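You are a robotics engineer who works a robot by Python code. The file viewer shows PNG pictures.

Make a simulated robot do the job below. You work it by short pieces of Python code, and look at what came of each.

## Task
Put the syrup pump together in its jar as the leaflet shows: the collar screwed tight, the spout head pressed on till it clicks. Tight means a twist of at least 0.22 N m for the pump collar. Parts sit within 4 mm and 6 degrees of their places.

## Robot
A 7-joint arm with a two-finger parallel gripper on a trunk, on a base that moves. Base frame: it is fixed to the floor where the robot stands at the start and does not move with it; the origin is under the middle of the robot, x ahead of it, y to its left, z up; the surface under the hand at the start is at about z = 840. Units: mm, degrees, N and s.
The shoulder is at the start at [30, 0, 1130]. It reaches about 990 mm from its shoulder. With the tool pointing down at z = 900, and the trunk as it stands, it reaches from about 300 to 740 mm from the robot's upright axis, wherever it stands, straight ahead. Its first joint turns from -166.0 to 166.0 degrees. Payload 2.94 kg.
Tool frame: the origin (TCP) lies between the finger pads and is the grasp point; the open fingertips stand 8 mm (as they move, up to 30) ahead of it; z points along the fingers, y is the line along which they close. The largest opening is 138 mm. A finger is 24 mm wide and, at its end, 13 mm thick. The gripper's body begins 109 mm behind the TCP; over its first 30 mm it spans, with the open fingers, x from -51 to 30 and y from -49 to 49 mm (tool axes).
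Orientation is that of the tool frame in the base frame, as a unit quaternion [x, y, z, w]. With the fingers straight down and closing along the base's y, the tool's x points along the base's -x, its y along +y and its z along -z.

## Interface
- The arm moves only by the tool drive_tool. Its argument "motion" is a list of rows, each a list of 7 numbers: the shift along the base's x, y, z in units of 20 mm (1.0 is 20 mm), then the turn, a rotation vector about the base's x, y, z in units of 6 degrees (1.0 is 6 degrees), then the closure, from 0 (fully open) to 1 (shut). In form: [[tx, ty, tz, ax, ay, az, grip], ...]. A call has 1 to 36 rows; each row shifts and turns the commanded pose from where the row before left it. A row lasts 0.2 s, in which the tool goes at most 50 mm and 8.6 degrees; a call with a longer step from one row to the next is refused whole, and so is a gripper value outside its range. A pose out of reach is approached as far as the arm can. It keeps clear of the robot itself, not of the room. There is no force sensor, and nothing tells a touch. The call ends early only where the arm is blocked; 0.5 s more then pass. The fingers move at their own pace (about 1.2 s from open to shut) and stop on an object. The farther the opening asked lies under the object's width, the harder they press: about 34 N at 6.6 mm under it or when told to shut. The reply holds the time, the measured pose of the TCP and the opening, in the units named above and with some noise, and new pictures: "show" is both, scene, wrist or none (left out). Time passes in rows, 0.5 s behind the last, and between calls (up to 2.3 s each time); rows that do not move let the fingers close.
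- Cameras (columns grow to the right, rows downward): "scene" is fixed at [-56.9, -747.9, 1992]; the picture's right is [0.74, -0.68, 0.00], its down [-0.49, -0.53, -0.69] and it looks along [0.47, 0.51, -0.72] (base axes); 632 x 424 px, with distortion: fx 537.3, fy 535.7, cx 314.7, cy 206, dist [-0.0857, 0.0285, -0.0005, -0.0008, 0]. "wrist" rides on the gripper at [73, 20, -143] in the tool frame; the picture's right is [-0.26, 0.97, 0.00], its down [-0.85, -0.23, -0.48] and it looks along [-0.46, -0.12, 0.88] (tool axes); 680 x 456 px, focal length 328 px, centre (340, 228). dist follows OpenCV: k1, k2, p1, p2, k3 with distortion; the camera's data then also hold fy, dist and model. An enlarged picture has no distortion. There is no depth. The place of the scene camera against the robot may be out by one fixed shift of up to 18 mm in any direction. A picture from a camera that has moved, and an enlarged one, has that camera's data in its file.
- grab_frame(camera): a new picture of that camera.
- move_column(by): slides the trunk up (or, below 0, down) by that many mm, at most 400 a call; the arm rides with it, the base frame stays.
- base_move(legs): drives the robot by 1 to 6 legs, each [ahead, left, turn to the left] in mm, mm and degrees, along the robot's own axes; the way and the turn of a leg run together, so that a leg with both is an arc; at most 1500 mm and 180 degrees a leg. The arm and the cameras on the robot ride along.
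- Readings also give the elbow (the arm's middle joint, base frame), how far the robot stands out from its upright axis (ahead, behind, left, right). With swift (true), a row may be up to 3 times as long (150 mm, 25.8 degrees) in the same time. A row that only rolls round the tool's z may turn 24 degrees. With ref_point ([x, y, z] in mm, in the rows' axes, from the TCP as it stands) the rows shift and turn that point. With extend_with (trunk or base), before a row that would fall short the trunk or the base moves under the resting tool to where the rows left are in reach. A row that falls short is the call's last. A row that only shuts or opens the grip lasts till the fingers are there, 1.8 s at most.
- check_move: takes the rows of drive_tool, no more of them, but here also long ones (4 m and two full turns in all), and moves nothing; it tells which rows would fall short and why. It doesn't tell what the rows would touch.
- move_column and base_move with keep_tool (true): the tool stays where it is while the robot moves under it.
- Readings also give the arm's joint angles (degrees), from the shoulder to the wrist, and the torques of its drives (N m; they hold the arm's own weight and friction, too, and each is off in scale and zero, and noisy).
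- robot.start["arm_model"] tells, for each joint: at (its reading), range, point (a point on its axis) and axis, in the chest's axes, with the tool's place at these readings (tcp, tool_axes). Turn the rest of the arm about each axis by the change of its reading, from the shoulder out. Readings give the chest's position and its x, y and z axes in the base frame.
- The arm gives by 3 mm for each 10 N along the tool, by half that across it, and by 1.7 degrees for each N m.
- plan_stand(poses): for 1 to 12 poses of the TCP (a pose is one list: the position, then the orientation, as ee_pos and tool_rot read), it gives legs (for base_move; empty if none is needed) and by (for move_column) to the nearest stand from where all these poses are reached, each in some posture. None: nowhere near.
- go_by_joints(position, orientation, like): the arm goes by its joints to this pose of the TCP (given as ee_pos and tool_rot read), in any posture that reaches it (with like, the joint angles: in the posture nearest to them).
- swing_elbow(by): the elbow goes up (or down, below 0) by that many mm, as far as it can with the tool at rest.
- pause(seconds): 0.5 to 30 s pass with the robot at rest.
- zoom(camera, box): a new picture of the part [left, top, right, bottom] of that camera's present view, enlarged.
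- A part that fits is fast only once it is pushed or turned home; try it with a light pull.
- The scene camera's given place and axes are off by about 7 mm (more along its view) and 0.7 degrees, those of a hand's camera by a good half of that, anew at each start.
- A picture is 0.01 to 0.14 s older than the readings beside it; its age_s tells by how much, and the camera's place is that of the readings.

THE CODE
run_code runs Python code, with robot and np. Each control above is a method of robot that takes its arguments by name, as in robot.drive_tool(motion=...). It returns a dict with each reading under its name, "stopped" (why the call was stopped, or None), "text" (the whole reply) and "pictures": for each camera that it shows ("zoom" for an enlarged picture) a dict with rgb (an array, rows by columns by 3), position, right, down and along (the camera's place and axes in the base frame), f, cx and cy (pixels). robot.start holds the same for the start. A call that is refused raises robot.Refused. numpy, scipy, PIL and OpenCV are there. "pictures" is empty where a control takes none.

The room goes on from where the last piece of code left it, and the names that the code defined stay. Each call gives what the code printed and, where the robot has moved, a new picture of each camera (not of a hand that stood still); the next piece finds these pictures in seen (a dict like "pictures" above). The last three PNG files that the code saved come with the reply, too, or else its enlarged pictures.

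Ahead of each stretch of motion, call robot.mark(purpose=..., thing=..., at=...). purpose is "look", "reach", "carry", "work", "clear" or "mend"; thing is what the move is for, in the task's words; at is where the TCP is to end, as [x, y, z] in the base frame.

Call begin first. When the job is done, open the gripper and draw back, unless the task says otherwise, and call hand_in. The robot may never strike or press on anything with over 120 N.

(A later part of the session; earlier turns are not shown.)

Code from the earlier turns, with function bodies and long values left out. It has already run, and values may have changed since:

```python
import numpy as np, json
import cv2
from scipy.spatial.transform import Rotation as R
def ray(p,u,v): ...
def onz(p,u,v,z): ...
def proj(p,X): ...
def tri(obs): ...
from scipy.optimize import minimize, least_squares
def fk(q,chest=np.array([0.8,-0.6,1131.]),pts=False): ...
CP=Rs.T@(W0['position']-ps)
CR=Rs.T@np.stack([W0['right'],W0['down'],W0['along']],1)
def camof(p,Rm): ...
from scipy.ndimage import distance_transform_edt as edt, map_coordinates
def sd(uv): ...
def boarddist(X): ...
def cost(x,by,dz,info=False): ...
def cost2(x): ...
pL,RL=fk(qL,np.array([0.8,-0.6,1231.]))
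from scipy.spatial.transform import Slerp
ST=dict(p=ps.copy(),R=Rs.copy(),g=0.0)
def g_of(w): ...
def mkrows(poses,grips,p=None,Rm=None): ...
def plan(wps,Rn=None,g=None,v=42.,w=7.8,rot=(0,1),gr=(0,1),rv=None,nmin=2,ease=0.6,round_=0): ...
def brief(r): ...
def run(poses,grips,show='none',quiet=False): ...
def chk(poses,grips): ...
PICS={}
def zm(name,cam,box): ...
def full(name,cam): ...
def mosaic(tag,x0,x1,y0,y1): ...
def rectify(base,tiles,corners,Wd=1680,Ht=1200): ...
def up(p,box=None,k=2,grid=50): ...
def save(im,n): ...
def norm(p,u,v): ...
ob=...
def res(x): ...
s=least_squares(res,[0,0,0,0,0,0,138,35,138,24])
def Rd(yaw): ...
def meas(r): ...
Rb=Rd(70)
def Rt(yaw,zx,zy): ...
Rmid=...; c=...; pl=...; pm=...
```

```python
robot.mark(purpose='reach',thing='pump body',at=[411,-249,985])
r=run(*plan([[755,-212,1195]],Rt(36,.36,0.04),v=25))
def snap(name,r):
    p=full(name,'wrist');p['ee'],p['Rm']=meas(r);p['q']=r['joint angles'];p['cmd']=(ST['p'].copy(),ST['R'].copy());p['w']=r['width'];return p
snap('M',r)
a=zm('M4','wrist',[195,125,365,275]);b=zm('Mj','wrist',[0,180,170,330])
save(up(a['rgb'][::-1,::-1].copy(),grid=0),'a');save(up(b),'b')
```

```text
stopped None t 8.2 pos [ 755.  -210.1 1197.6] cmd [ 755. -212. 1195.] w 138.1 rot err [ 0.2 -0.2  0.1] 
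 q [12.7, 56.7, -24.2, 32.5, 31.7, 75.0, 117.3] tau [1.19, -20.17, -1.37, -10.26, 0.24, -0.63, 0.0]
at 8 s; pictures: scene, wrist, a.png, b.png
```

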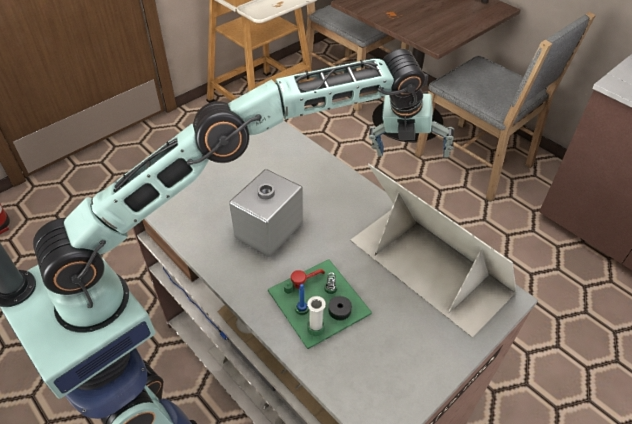

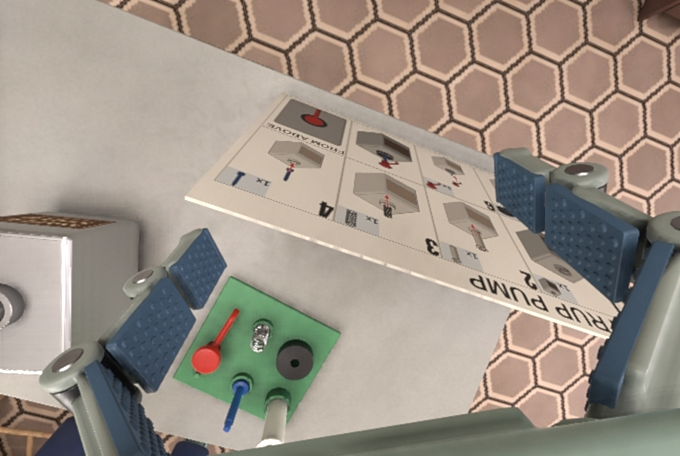

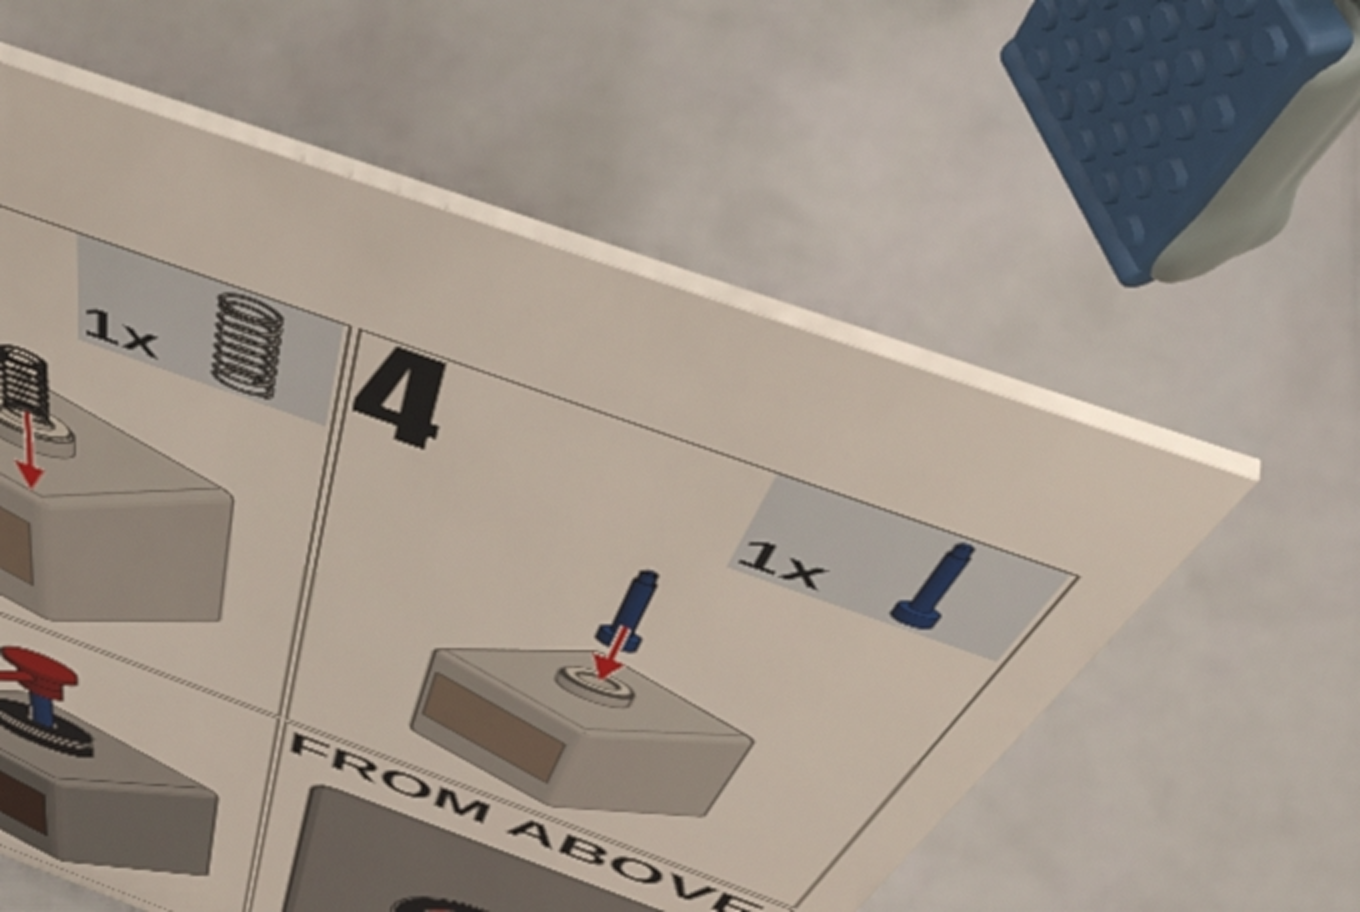

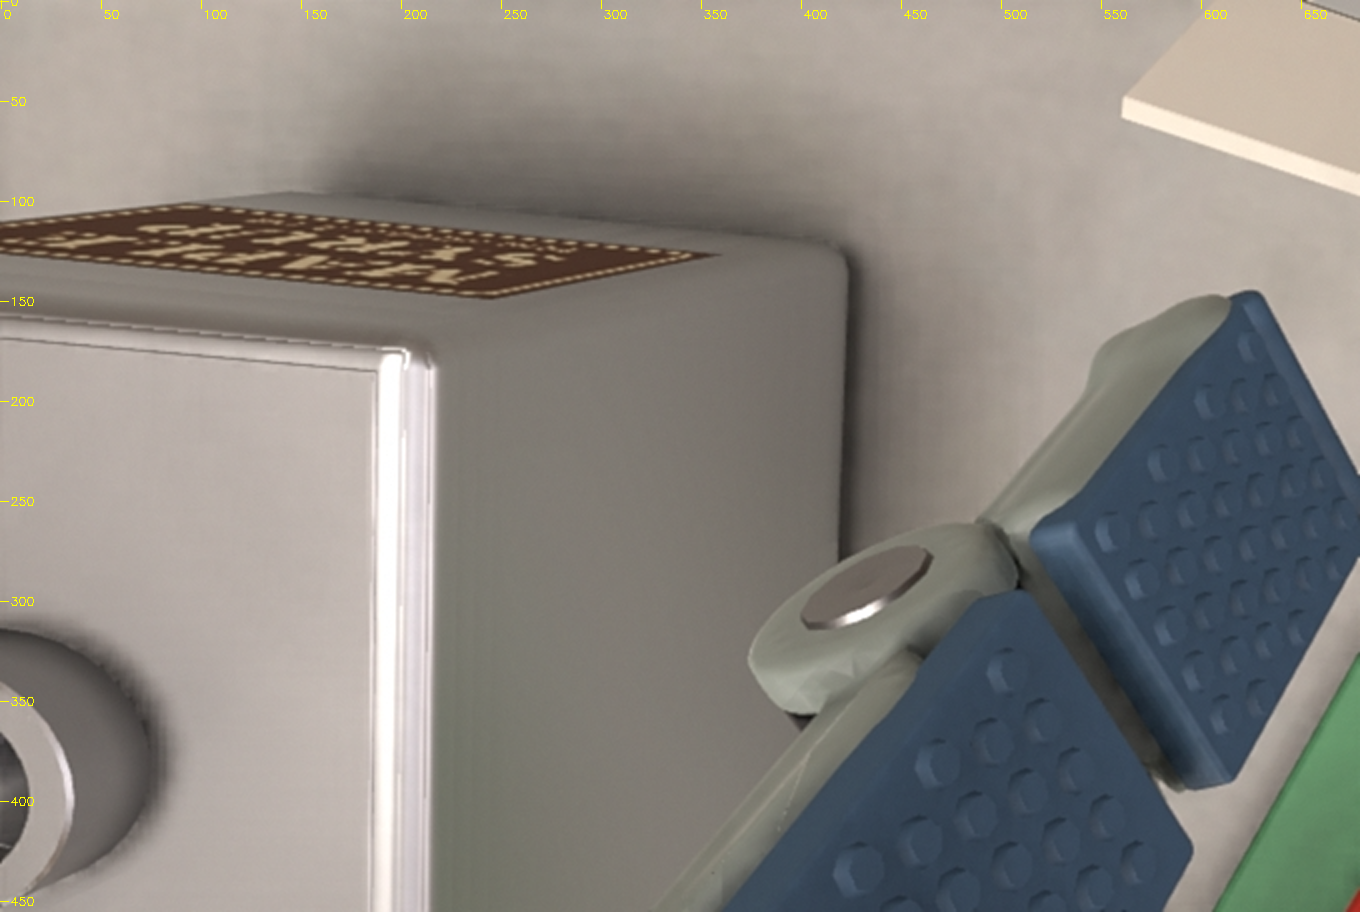

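```python
np.set_printoptions(precision=2)
for i in range(4):
    g=robot.grab_frame(camera='wrist');p=g['pictures']['wrist'];print(p['position'],p['along']*100,p['right']*100,g['taken'],p['age_s'])
for n in('M','M4','Mj'):print(n,PICS[n]['position'],PICS[n]['along']*100)
print(g['text'])
for n in ('M',):
    p=PICS[n];print(p['Rm'].T@(p['position']-p['ee']),p['Rm'].T@np.stack([p['right'],p['down'],p['along']],1)*100)
a=zm('Mmat','wrist',[165,270,350,456]);save(up(a),'a')
zm('Mm1','wrist',[170,295,284,400]);zm('Mm2','wrist',[230,300,344,410]);zm('Mm3','wrist',[200,360,314,450])
print(robot.start['text'][:0],[m for m in dir(robot) if not m.startswith('_')])
```

```text
[ 767.5 -191.3 1356.1] [ -9.4  -12.84 -98.73] [ 33.89 -93.65   8.96]  0.092
[ 767.5 -191.3 1356.1] [ -9.4  -12.84 -98.73] [ 33.89 -93.65   8.96]  0.092
[ 767.5 -191.3 1356.1] [ -9.4  -12.84 -98.73] [ 33.89 -93.65   8.96]  0.092
[ 767.5 -191.3 1356.1] [ -9.4  -12.84 -98.73] [ 33.89 -93.65   8.96]  0.092
M [ 767.5 -191.3 1356.1] [ -9.4  -12.84 -98.73]
M4 [ 767.5 -191.3 1356.1] [ -9.4  -12.84 -98.73]
Mj [ 767.5 -191.3 1356.1] [ -9.4  -12.84 -98.73]
taken
[  71.02   19.97 -142.09] [[-26.22 -84.77 -46.1 ]
 [ 96.5  -23.11 -12.42]
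 [ -0.13 -47.74  87.87]]
 ['Refused', 'start']
at 8 s; pictures: a.png
```

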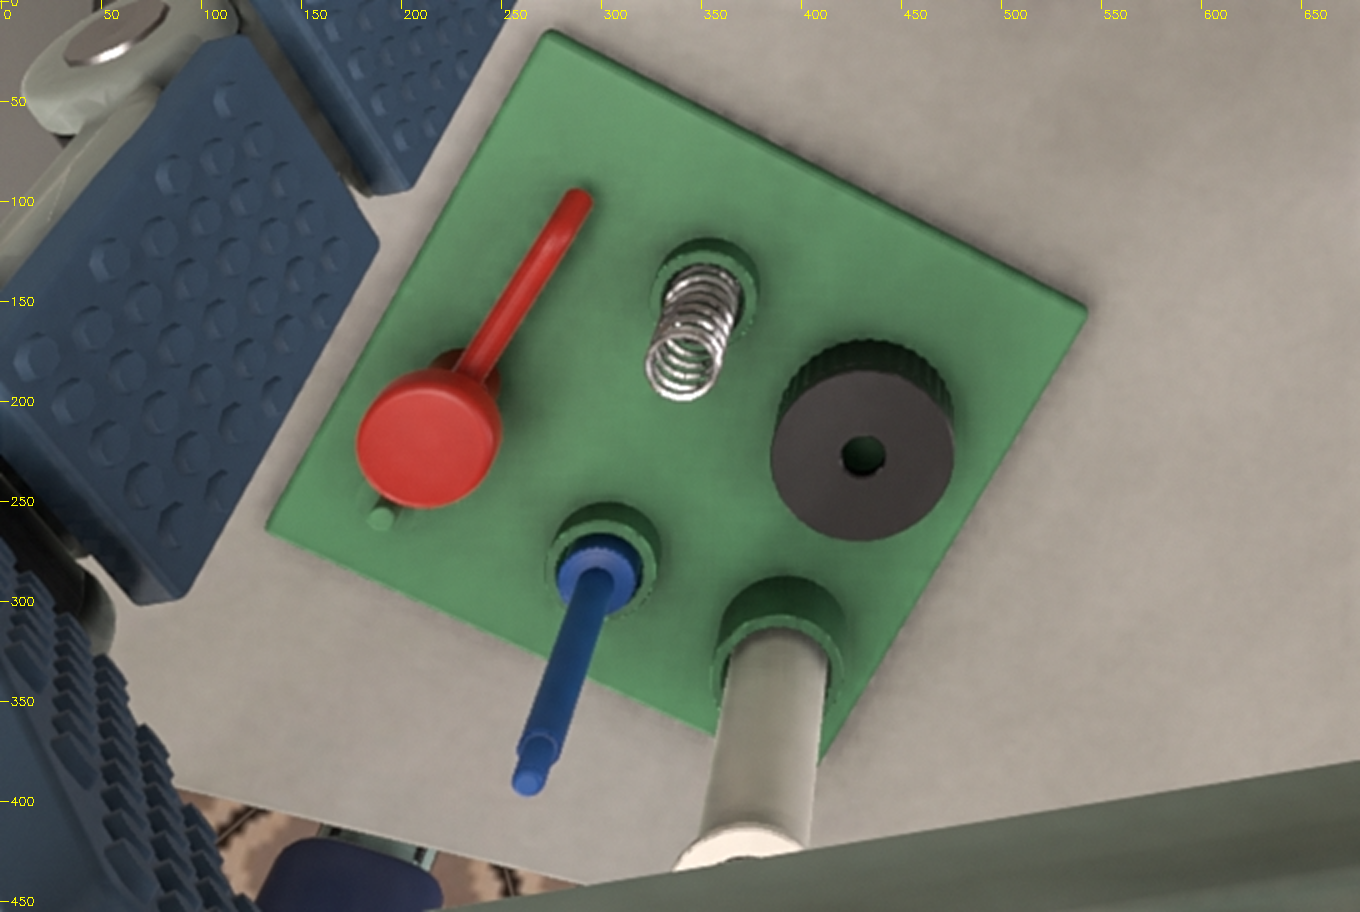

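```python
pl=plan([[640,-222,1178],[470,-243,1095],[411,-249,1035]],Rb,g=g_of(62),v=42,rot=(0,0.85),gr=(0,0.7))
r=run(*pl);snap('P',r)
print(PICS['P']['position'])
```

```text
stopped None t 11.2 pos [ 414.2 -249.3 1037. ] cmd [ 411. -249. 1035.] w 61.5 rot err [ 0.2  -0.28 -0.11] 
 q [11.9, 28.4, -26.2, 110.2, 17.7, 45.1, 62.2] tau [1.24, -11.92, -1.97, -7.5, -0.03, -0.14, -0.13]
[ 455.8 -187.9 1178.5]
at 11 s; pictures: scene, wrist
```

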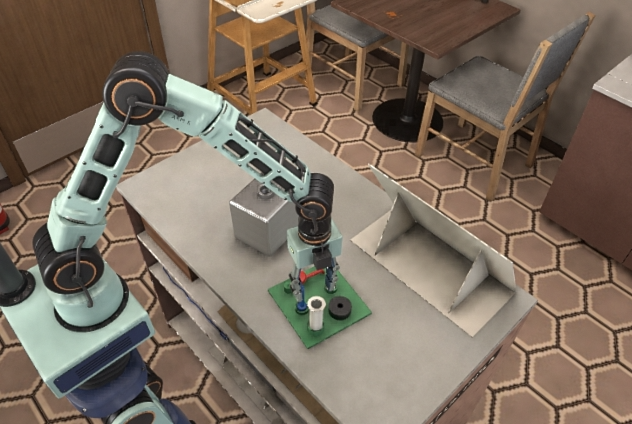

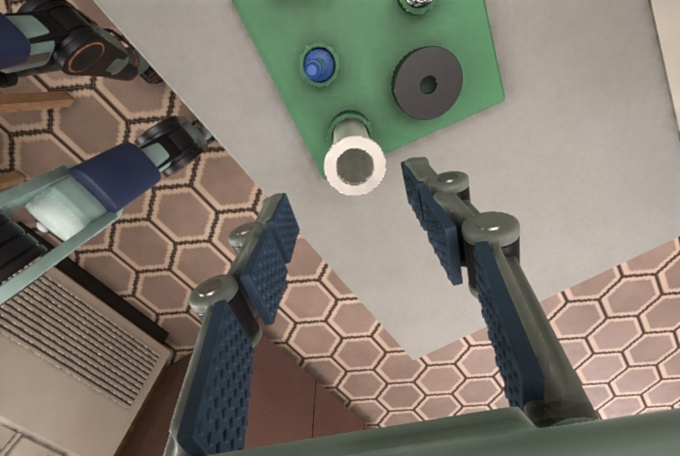

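```python
p=full('P2','wrist');print(p['position'],p['along']*100,PICS['P']['along']*100, camof(ST['p'],ST['R'])['position'],camof(ST['p'],ST['R'])['along']*100)
a=zm('Pb','wrist',[290,100,420,210]);b=zm('Pc','wrist',[290,0,510,135]);c=zm('Pf','wrist',[230,145,480,330])
zm('PS','scene',[270,250,375,340])
save(up(a),'a');save(up(b),'b');save(up(PICS['PS']),'c')
```

```text
[ 455.8 -187.9 1178.5] [-26.98 -38.54 -88.24] [-26.98 -38.54 -88.24] [ 453.66 -188.21 1176.54] [-27.31 -38.86 -88.  ]
at 11 s; pictures: a.png, b.png, c.png
```

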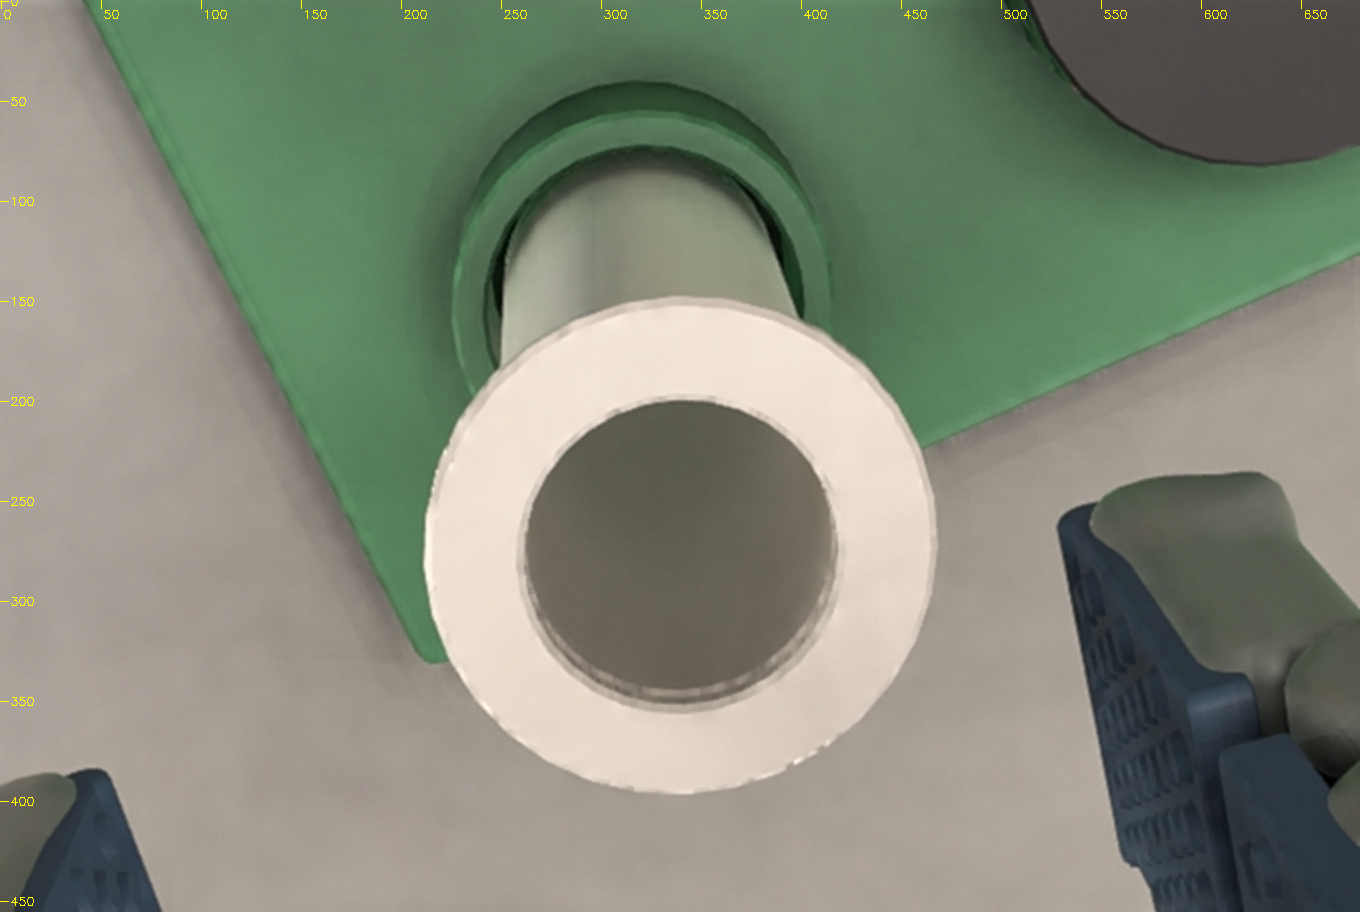

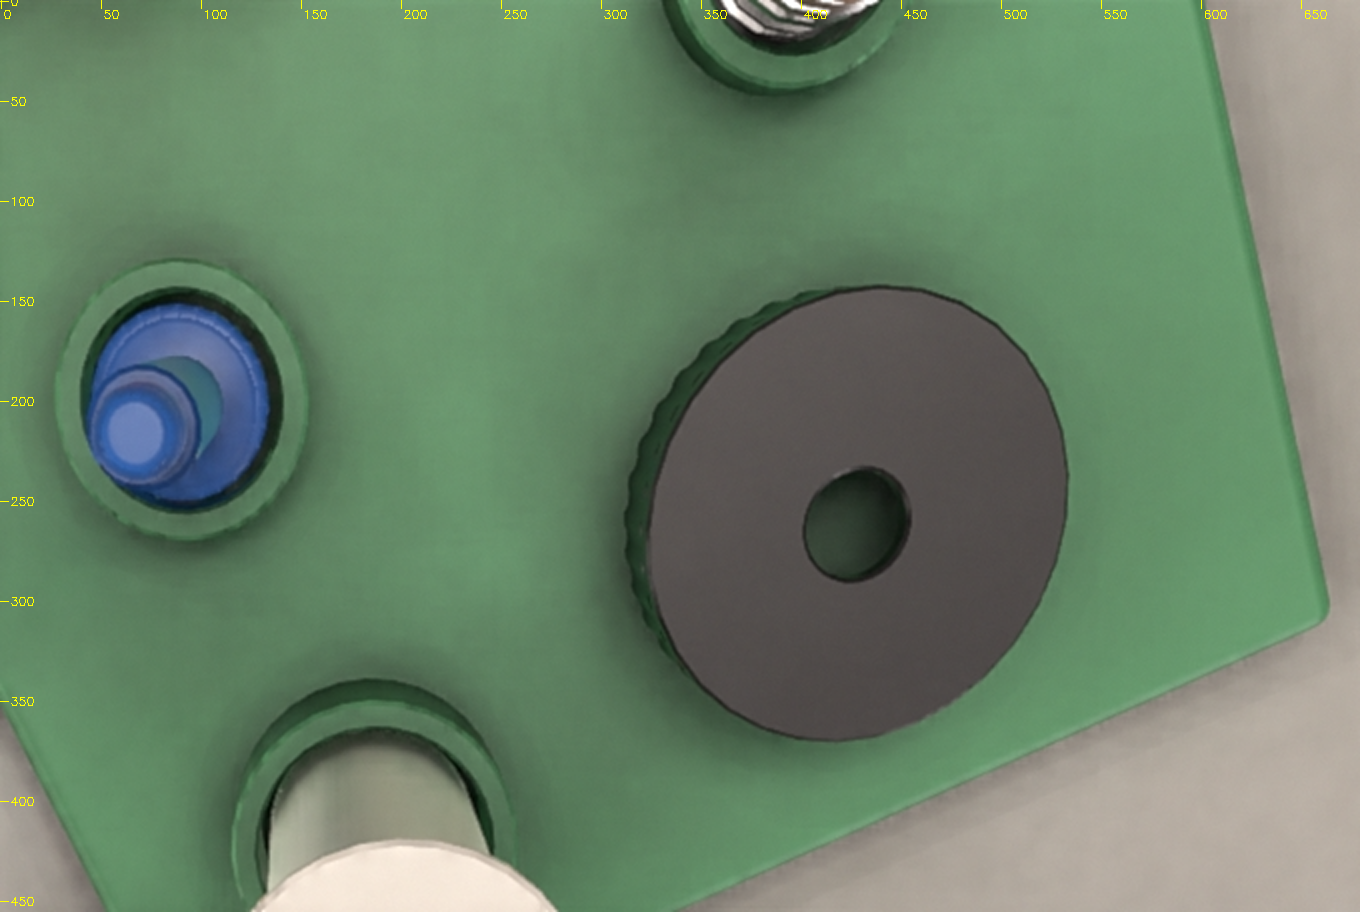

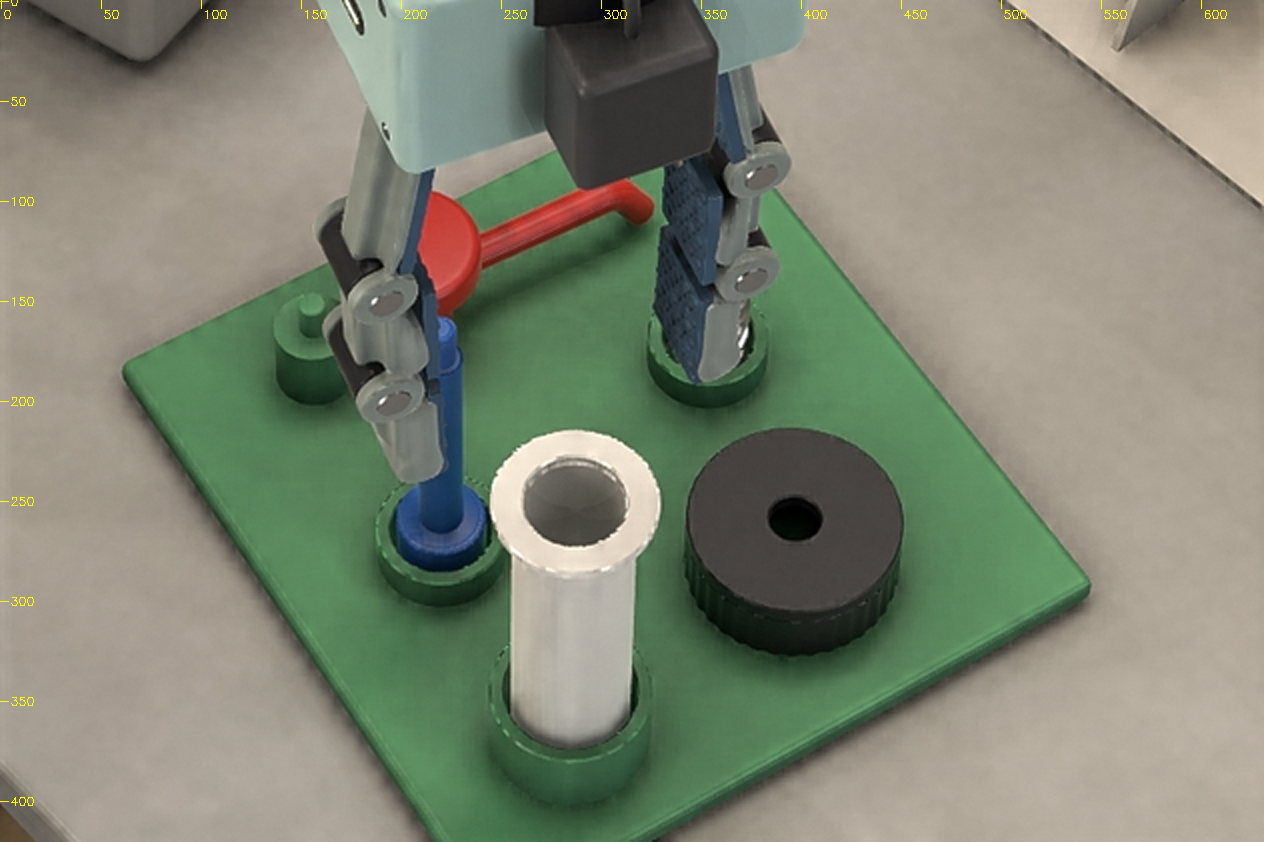

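```python
from scipy.ndimage import gaussian_filter
CP0=np.array([73,20,-143.]);
def toolpose_from(p):   # tool axes from the picture's camera data
    C=np.stack([p['right'],p['down'],p['along']],1);U,_,Vt=np.linalg.svd(C);C=U@Vt
    return np.array(p['position'],float),C
# nominal camera axes in the tool
al=-CP0*np.array([1,1,0])/np.hypot(73,20);CRn=CR.copy();U,_,Vt=np.linalg.svd(CRn);CRn=U@Vt
print(CRn)
VIEW={}  # picture name -> view name
for n in('Z1','Z2','Z3','PS','Sg'):VIEW[n]='S'
for n in('w1','w2'):VIEW[n]='A'
for n in('Bmat','Bjar'):VIEW[n]='B'
for n in('Mmat','Mm1','Mm2','Mm3','Mj'):VIEW[n]='M'
for n in('Pb','Pc','Pf'):VIEW[n]='P'
CAL=dict(he=np.zeros(6),S=np.zeros(6));
def camcal(n,cal=None):
    cal=CAL if cal is None else cal
    p=PICS[n] if isinstance(n,str) else n;o,C=toolpose_from(p);v=VIEW.get(n) if isinstance(n,str) else None
    if abs(o[2]-1992)<1:
        x=cal['S'];o=o+x[:3];C=R.from_rotvec(x[3:],degrees=True).as_matrix()@C
    else:
        x=cal['he'];Rm=C@CRn.T;o=o+Rm@x[:3];C=Rm@R.from_rotvec(x[3:],degrees=True).as_matrix()@CRn
        if v in cal: x=cal[v];o=o+x[:3];C=R.from_rotvec(x[3:],degrees=True).as_matrix()@C
    q=dict(position=o,right=C[:,0],down=C[:,1],along=C[:,2],f=p['f'],cx=p['cx'],cy=p['cy'],rgb=p['rgb'])
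    if p.get('dist') is not None: q['dist']=p['dist'];q['fy']=p['fy']
    return q
PO={'flange':[('Z1',302,213.5),('w1',111,293.5),('Bmat',94,274),('Pb',340.5,277),('PS',287.5,250.5)],
'collar':[('Z1',395.5,221.5),('w1',293,332),('Mmat',431.5,228),('Pc',428.5,261.5),('PS',397.5,259.5)],
'tip':[('Z1',243.5,140),('w1',263,276.5),('Bmat',250.5,257),('Mmat',263.5,391.5),('Pc',67,216.5)],
'peg':[('Z1',189.5,130),('w1',472,193),('Bmat',457,179),('Mmat',190,259),('PS',156,151)],
'cap':[('Z1',230.5,103),('Bmat',469,238),('Mmat',213.5,222)],
'neck':[('Z2',301,130.5),('w2',332.5,317)],
'm1':[('Z1',107,157),('w1',536,74),('Bmat',523,58),('Mmat',131.5,264.5),('PS',60,183)],
'm2':[('Z1',350,36),('w1',617,386),('Bmat',602,397),('Mmat',273,15)],
'm3':[('Z1',523,249),('Mmat',544,157),('Pc',665,308),('PS',546,290)],
'm4':[('Z1',268,391),('w1',143,106),('Bmat',113,92),('Pb',212,333)]}
def solve(res,par,**kw):
    ks=list(par);sz=[np.size(par[k]) for k in ks];x0=np.concatenate([np.atleast_1d(par[k]).astype(float) for k in ks]);ix=np.r_[0,np.cumsum(sz)]
    un=lambda x:{k:x[ix[i]:ix[i+1]] for i,k in enumerate(ks)}
    s=least_squares(lambda x:res(un(x)),x0,**kw)
    cov=np.linalg.pinv(s.jac.T@s.jac)
    return un(s.x),un(np.sqrt(np.diag(cov))),s
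def priors(P):
    e=[P['he'][:3]/3,P['he'][3:]/0.3,P['S'][:3]/12,P['S'][3:]/0.6]
    for v in VS: e+=[P[v][:3]/0.7,P[v][3:]/0.08]
    return e
VS=['A','B','M','P']
par={'he':np.zeros(6),'S':np.zeros(6),**{v:np.zeros(6) for v in VS}}
for k,o in PO.items(): par[k]=tri([(PICS[n],u,v) for n,u,v in o])[0]
def res1(P):
    e=priors(P);cs={n:camcal(n,P) for n in VIEW}
    for k,o in PO.items():
        for n,u,v in o: e.append((proj(cs[n],P[k])[0]-[u,v])/1.0)
    return np.concatenate(e)
P1,sd1,s=solve(res1,par,loss='soft_l1')
for k in P1: print(k,P1[k],sd1[k])
print(np.sqrt(np.mean(s.fun[36:]**2)),s.fun[36:])
```

```text
[[-0.26 -0.85 -0.46]
 [ 0.97 -0.23 -0.12]
 [-0.   -0.47  0.88]]
he [-4.55 -6.61  1.54 -0.16  0.11  0.29] [1.19 1.45 3.28 0.12 0.12 0.15]
S [ 3.75  5.87  2.56 -0.32 -0.41 -0.22] [4.79 5.76 5.01 0.23 0.21 0.21]
A [-0.11 -0.09 -0.21  0.02  0.03 -0.  ] [0.65 0.65 0.67 0.07 0.07 0.07]
B [ 0.21  0.13 -0.04  0.02 -0.02  0.03] [0.68 0.66 0.66 0.07 0.07 0.07]
M [ 0.11  0.26  0.27  0.04 -0.   -0.01] [0.7  0.75 0.72 0.09 0.08 0.08]
P [-0.22 -0.33 -0.01 -0.02  0.01 -0.02] [0.72 0.78 0.67 0.08 0.08 0.08]
flange [ 417.83 -251.64  961.6 ] [0.91 1.11 4.1 ]
collar [ 496.87 -253.64  874.99] [1.09 1.07 4.37]
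tip [ 429.99 -187.81  955.98] [0.89 0.91 4.1 ]
peg [ 442.86 -120.95  885.59] [0.92 0.84 4.31]
cap [ 471.72 -127.17  889.22] [1.13 0.91 4.43]
neck [ 538.08   73.35 1011.11] [1.56 1.03 4.22]
m1 [405.11 -81.51 849.97] [0.89 0.81 4.41]
m2 [ 589.83 -116.94  850.83] [1.27 1.01 4.49]
m3 [ 552.53 -311.41  852.1 ] [1.31 1.24 4.45]
m4 [ 368.17 -276.06  851.46] [0.88 1.1  4.35]
0.625432016627236 [-0.27  0.5  -0.01  0.14  0.7   0.08 -0.12  0.25  0.47 -0.41  0.42 -0.36  1.04 -0.62  0.24  0.19 -0.26  0.57  0.55 -1.06 -0.1  -0.05  0.05 -0.22 -0.4  -0.25
  0.28  0.3   0.16 -0.32 -0.19 -0.8  -0.25 -1.01  0.37  0.15  0.4   0.24  0.58 -0.02 -0.72  3.76 -0.04  1.53 -0.5  -0.16 -0.17  0.27  0.07  0.22 -0.15 -0.22
 -0.38  0.28 -0.06 -0.38 -0.42 -0.55  0.19  0.21  0.59  0.12 -0.4   0.19 -0.04 -0.43 -0.88 -0.37 -0.48 -0.46  0.41  0.02  0.06 -0.08  0.03  0.46 -1.78  0.51
  0.02  0.56 -0.29  0.02  0.15 -0.21]
at 11 s; pictures: none, as the robot has not moved
```

```python
a=zm('PfL','wrist',[215,185,329,330]);b=zm('PfR','wrist',[375,145,489,260]);c=zm('PSf','scene',[275,252,352,304])
for n in('PfL','PfR'):VIEW[n]='P'
VIEW['PSf']='S'
save(up(a),'a');save(up(b),'b');save(up(c),'c')
```

```text
at 11 s; pictures: a.png, b.png, c.png
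```

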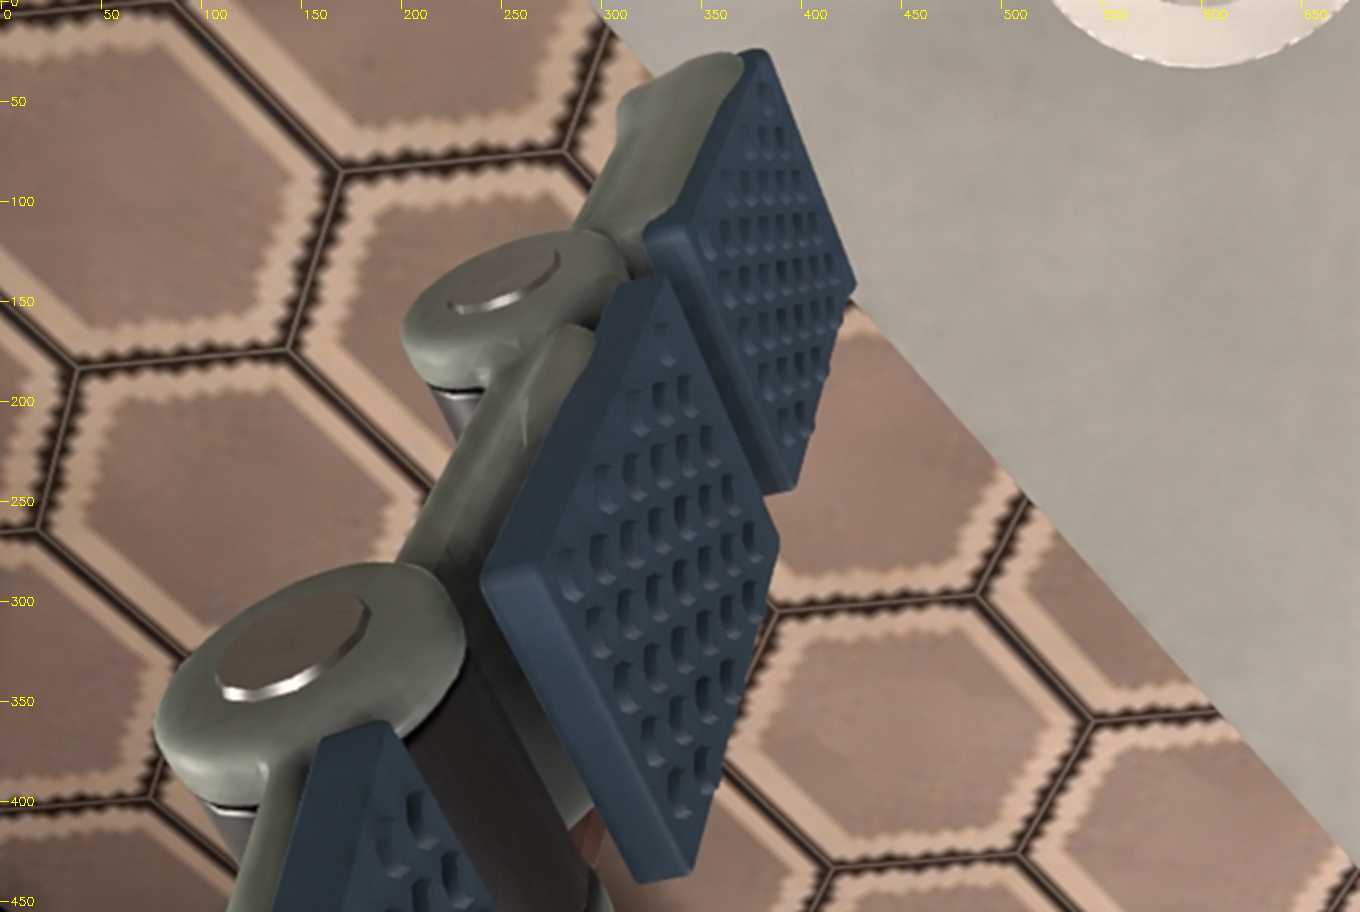

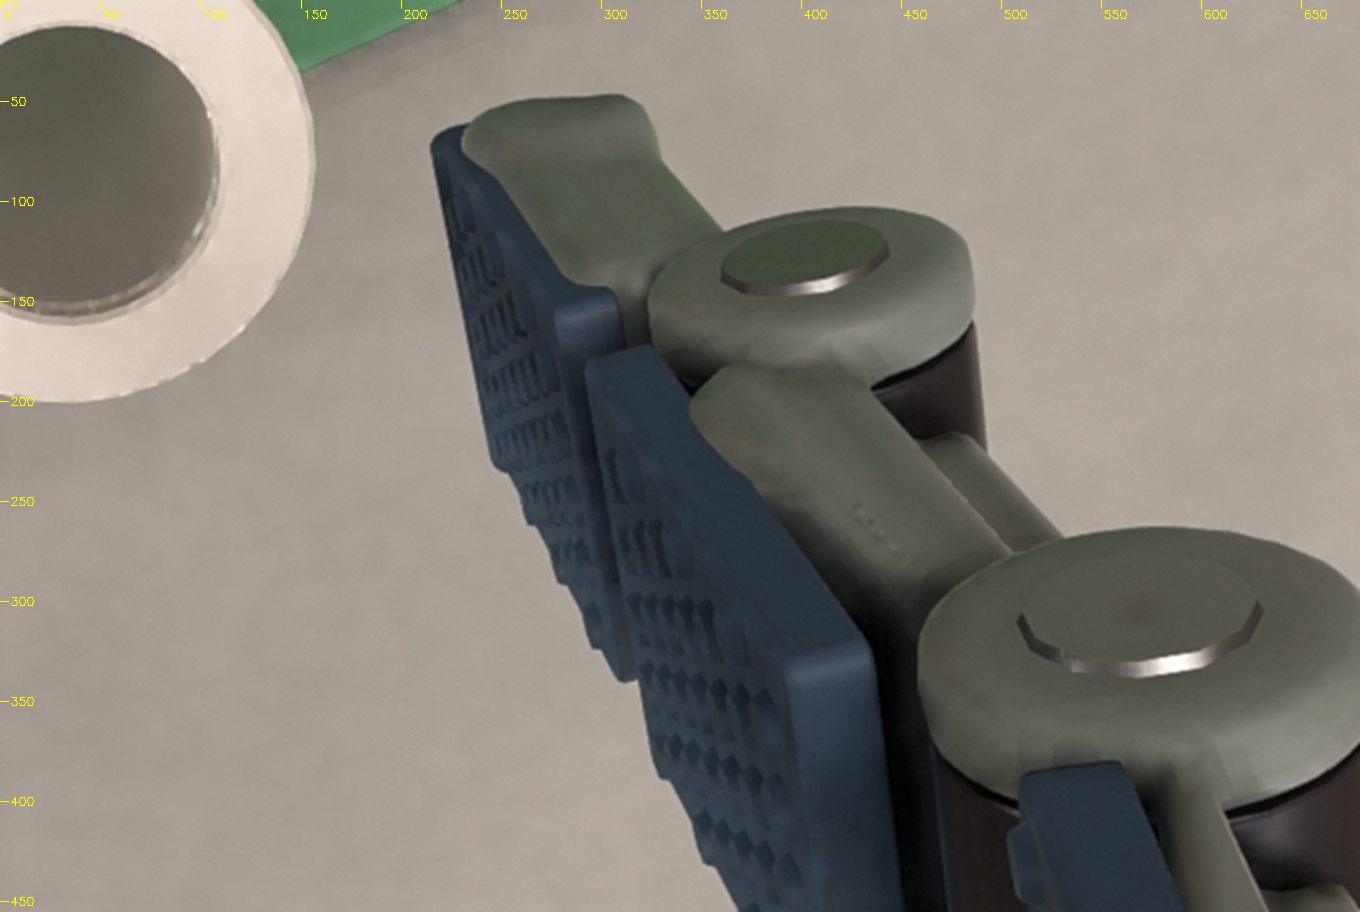

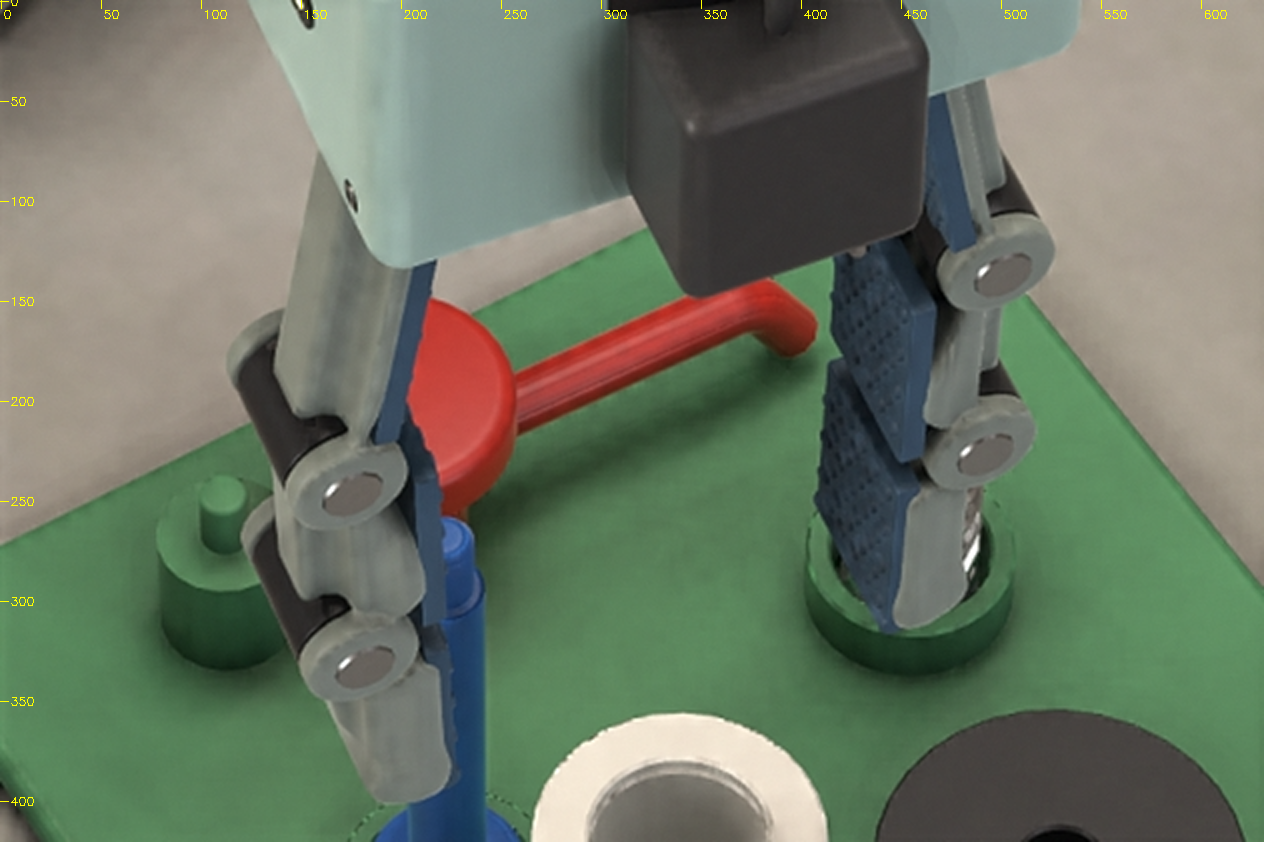

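```python
p=PICS['P'];print(p['Rm'].T@(p['position']-p['ee']),p['Rm'].T@np.stack([p['right'],p['down'],p['along']],1)*100)
def tool_of(n,cal=None):
    cal=CAL if cal is None else cal
    p=PICS[n];o,C=toolpose_from(p);Rm=C@CRn.T;v=VIEW.get(n)
    if v in cal:
        x=cal[v];o=o+x[:3];Rm=R.from_rotvec(x[3:],degrees=True).as_matrix()@Rm
    return o-Rm@CP0,Rm
print(tool_of('P'),p['ee']);print(tool_of('M')[0],PICS['M']['ee'])
FP=[('PfL',383,25,(1,-1,0)),('PfL',429,143,(-1,-1,0)),('PfL',342,117,(1,-1,1)),('PfL',398,245,(-1,-1,1)),
    ('PfR',215,68,(1,1,0)),('PfR',246,235,(-1,1,0)),('PfR',278,156,(1,1,1)),('PfR',309,341,(-1,1,1)),
    ('PSf',440,317,(-1,1,0)),('PSf',407,248,(1,1,0)),('PSf',450,246,(-1,1,1)),('PSf',414,181,(1,1,1))]
PIN=[('PfL',252,139,(1,-1,0)),('PfR',402.5,126,(1,1,0)),('PSf',183.5,332,(-1,-1,0)),('PSf',492.5,226.5,(-1,1,0)),
     ('PfL',146,319,(1,-1,1)),('PfR',570,304,(1,1,1)),('PSf',176.5,246,(-1,-1,1)),('PSf',501,136,(-1,1,1))]
VIEW['fL']=VIEW['fR']='L'
def fingres(P,cs):
    e=[];g=P['pad']  # width, length, open tip gap, open rear gap, tip gap, rear gap, tip z
    t,Rm=tool_of('fL',P)
    for n,u,v,(a,b,c) in ob: e.append((proj(cs[n],t+Rm@[a*g[0]/2,b*g[2+c]/2,8-c*g[1]])[0]-[u,v])/2.5)
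    t,Rm=tool_of('Pb',P)
    for n,u,v,(a,b,c) in FP: e.append((proj(cs[n],t+Rm@[a*g[0]/2,b*g[4+c]/2,g[6]-c*g[1]])[0]-[u,v])/2.5)
    h=P['pin']
    for n,u,v,(a,b,c) in PIN: e.append((proj(cs[n],t+Rm@[a*h[3*c],b*h[3*c+1],h[3*c+2]])[0]-[u,v])/1.2)
    e.append([(g[0]-24)/0.5])
    return e
par=dict(P1);par['pad']=[24,33,144,146,66,68,28];par['pin']=[14,42,-10,14,46,-45]
def res2(P):
    e=priors(P);cs={n:camcal(n,P) for n in VIEW}
    for k,o in PO.items():
        for n,u,v in o: e.append((proj(cs[n],P[k])[0]-[u,v])/1.0)
    return np.concatenate(e+fingres(P,cs))
P2,sd2,s=solve(res2,par,loss='soft_l1')
for k in P2: print(k,P2[k],sd2[k])
print(np.sqrt(np.mean(s.fun[36:]**2)),s.fun[-57:])
```

```text
[  72.65   18.44 -141.08] [[-26.31 -84.85 -45.9 ]
 [ 96.47 -23.23 -12.39]
 [ -0.16 -47.55  87.97]]
(array([ 412.58, -249.15, 1035.12]), array([[ 0.35,  0.94,  0.01],
       [ 0.94, -0.35,  0.  ],
       [ 0.  ,  0.  , -1.  ]])) [ 414.2 -249.3 1037. ]
[ 753.42 -211.38 1196.17] [ 755.  -210.1 1197.6]
he [-4.7  -5.83  8.3  -0.13  0.08  0.28] [0.45 0.2  0.81 0.07 0.1  0.06]
S [ 4.17  4.56  0.85 -0.38 -0.31 -0.24] [2.97 3.6  3.79 0.17 0.13 0.14]
A [-0.14 -0.09 -0.13  0.02  0.04 -0.01] [0.63 0.64 0.64 0.06 0.07 0.07]
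B [ 0.14  0.14  0.05  0.01 -0.01  0.03] [0.65 0.65 0.65 0.06 0.07 0.07]
M [ 0.01  0.23  0.26  0.03  0.01 -0.01] [0.65 0.66 0.69 0.08 0.07 0.07]
P [-0.02 -0.31 -0.18 -0.03 -0.02 -0.01] [0.57 0.64 0.65 0.08 0.08 0.07]
flange [ 418.64 -252.29  954.08] [0.58 0.66 0.99]
collar [ 497.92 -254.41  867.02] [0.67 0.72 1.37]
tip [ 430.81 -188.29  948.4 ] [0.57 0.62 1.06]
peg [ 443.71 -121.26  877.81] [0.67 0.67 1.3 ]
cap [ 472.67 -127.51  881.41] [0.88 0.73 1.68]
neck [ 539.22   73.61 1003.65] [1.14 0.81 1.76]
m1 [405.8  -81.71 842.14] [0.7  0.68 1.42]
m2 [ 591.2  -117.37  842.75] [0.76 0.75 1.56]
m3 [ 553.83 -312.44  843.86] [0.78 0.82 1.44]
m4 [ 368.81 -276.87  843.56] [0.7  0.78 1.33]
pad [ 23.68  32.07 138.46 141.18  62.09  65.    28.71] [0.21 0.4  0.8  0.82 0.5  0.47 0.38]
pin [ 13.37  44.67  -7.75  13.24  45.7  -47.55] [0.47 0.24 0.98 0.42 0.25 0.8 ]
0.5896770367105695 [ 0.26  0.34 -0.11 -0.1   0.15 -1.14  0.33  0.69 -0.3   0.57  0.46 -0.5   0.46 -0.61 -0.11  0.31  0.29  0.   -0.18 -0.14  0.03 -1.75 -0.12  0.07 -0.07  0.88
  0.1  -1.11 -0.17 -0.07  0.58  0.55  0.31 -0.6  -0.12  0.63 -0.52 -0.04 -0.05 -0.57 -0.9  -0.66 -0.41  1.23 -0.25  0.36  0.29  0.08  0.24  0.88 -0.1  -0.62
 -0.05 -0.5   0.3   0.23 -0.65]
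at 11 s; pictures: none, as the robot has not moved
```

```python
CAL={k:P2[k] for k in ['he','S']+VS}
def circ(c,ang,Rm=None):
    a=np.radians(ang);d=np.stack([np.cos(a),np.sin(a),0*a],1)*c[3]
    return np.array(c[:3])+(d if Rm is None else d@Rm.T)
_G={}
def smooth(rgb):
    k=id(rgb)
    if k not in _G:_G[k]=(rgb,np.stack([gaussian_filter(rgb[...,i].astype(float),0.9) for i in range(3)]))
    return _G[k][1]
def edges(cam,uv,nn,d=4,thr=3):
    G=smooth(cam['rgb']);t=np.arange(-d-0.5,d+0.51,0.25);X=uv[:,None,:]+nn[:,None,:]*t[None,:,None]
    V=np.stack([map_coordinates(G[i],[X[...,1]-.5,X[...,0]-.5],order=1,mode='nearest') for i in range(3)],-1)
    g=np.linalg.norm(V[:,4:]-V[:,:-4],axis=-1);tt=t[2:-2];j=g.argmax(1);H,W=G.shape[1:]
    ok=(j>0)&(j<len(tt)-1)&(g.max(1)>thr)&(uv[:,0]>d)&(uv[:,0]<W-d)&(uv[:,1]>d)&(uv[:,1]<H-d)
    off=np.zeros(len(uv))
    for i in np.where(ok)[0]:
        w=np.clip(g[i]-0.7*g[i,j[i]],0,None);w[np.abs(tt-tt[j[i]])>1.6]=0;off[i]=(w*tt).sum()/w.sum()
    return uv+nn*off[:,None],ok
def cedges(cam,c,d=4,arc=None,n=48,thr=3):
    az=np.degrees(np.arctan2(*(cam['position']-c[:3])[1::-1]))
    ang=np.linspace(0,360,n,endpoint=False) if arc is None else az+np.linspace(arc[0],arc[1],n)
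    uv=proj(cam,circ(c,ang));tn=proj(cam,circ(c,ang+1))-proj(cam,circ(c,ang-1));nn=np.stack([tn[:,1],-tn[:,0]],1);nn/=np.linalg.norm(nn,axis=1)[:,None]
    e,ok=edges(cam,uv,nn,d,thr);return ang[ok],e[ok],nn[ok]
def fitc(names,c,d=(6,3,2.5),fix=(),arc=None,verbose=True):
    c=np.array(c,float);fr=[i for i in range(4) if i not in fix];cams=[camcal(n) for n in names]
    for dd in d:
        E=[cedges(cam,c,dd,arc) for cam in cams]
        def rs(x):
            cc=c.copy();cc[fr]=x
            return np.concatenate([((proj(cam,circ(cc,a))-e)*nn).sum(1) for cam,(a,e,nn) in zip(cams,E) if len(a)])
        s=least_squares(rs,c[fr],loss='cauchy',f_scale=0.6);c[fr]=s.x
    if verbose:print(names,c,'n',len(s.fun),'med',np.median(np.abs(s.fun)).round(2))
    return c
def draw(n,cs=(),pts=(),box=None,k=2,segs=()):
    cam=camcal(n) if isinstance(n,str) else n;im=up(cam,box,k);o=np.array([0,0] if box is None else box[:2])
    for c in cs:
        for q in proj(cam,circ(c,np.arange(0,360,7.5))): cv2.circle(im,tuple(np.round(((q-o)*k-.5)*16).astype(int)),16,(255,255,0) ,-1,cv2.LINE_AA,4)
    for X in pts:
        q=proj(cam,X)[0];cv2.drawMarker(im,tuple(np.round((q-o)*k-.5).astype(int)),(0,255,255),cv2.MARKER_CROSS,9,1)
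    for A,B in segs:
        for q in proj(cam,np.linspace(A,B,15)): cv2.circle(im,tuple(np.round(((q-o)*k-.5)*16).astype(int)),16,(255,0,255),-1,cv2.LINE_AA,4)
    return im
C={}
C['flange']=fitc(['Pb','PS','PSf','w1','Bmat'],[*P2['flange'],20.5])
C['bore']=fitc(['Pb','PS','w1','Bmat'],[*P2['flange'],12.5])
C['collar']=fitc(['Pc','PS','Mm2'],[*P2['collar'],26.5])
C['hole']=fitc(['Pc','PS','Mm2'],[*P2['collar'],6.7])
C['neckO']=fitc(['Z2','w2','Bjar'],[*P2['neck'],22])
C['neckI']=fitc(['Z2','w2','Bjar'],[*P2['neck'],16])
C['cap']=fitc(['Z1','Bmat','Mm1'],[*(P2['cap']-[0,0,2]),19.5])
save(draw('PS',[C[k] for k in('flange','bore','collar','hole','cap')]+[[418.6,-252.3,z,15] for z in (843,865,900)]),'a')
save(draw('w2',[C['neckO'],C['neckI']],box=[260,240,410,380],k=5),'b');save(draw('Z2',[C['neckO'],C['neckI']],box=[230,80,380,200],k=5),'c')
```

```text
['Pb', 'PS', 'PSf', 'w1', 'Bmat'] [ 418.58 -252.37  954.12   20.95] n 215 med 0.59
['Pb', 'PS', 'w1', 'Bmat'] [ 418.61 -252.33  954.42   12.81] n 191 med 0.45
['Pc', 'PS', 'Mm2'] [ 497.81 -254.64  867.3    28.55] n 138 med 0.48
['Pc', 'PS', 'Mm2'] [ 497.61 -254.66  866.43    7.1 ] n 135 med 0.33
['Z2', 'w2', 'Bjar'] [ 539.95   73.85 1002.83   22.28] n 144 med 0.51
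['Z2', 'w2', 'Bjar'] [ 540.12   73.69 1003.1    16.12] n 144 med 0.5
['Z1', 'Bmat', 'Mm1'] [ 473.19 -127.64  883.14   19.69] n 116 med 0.31
at 11 s; pictures: a.png, b.png, c.png
```

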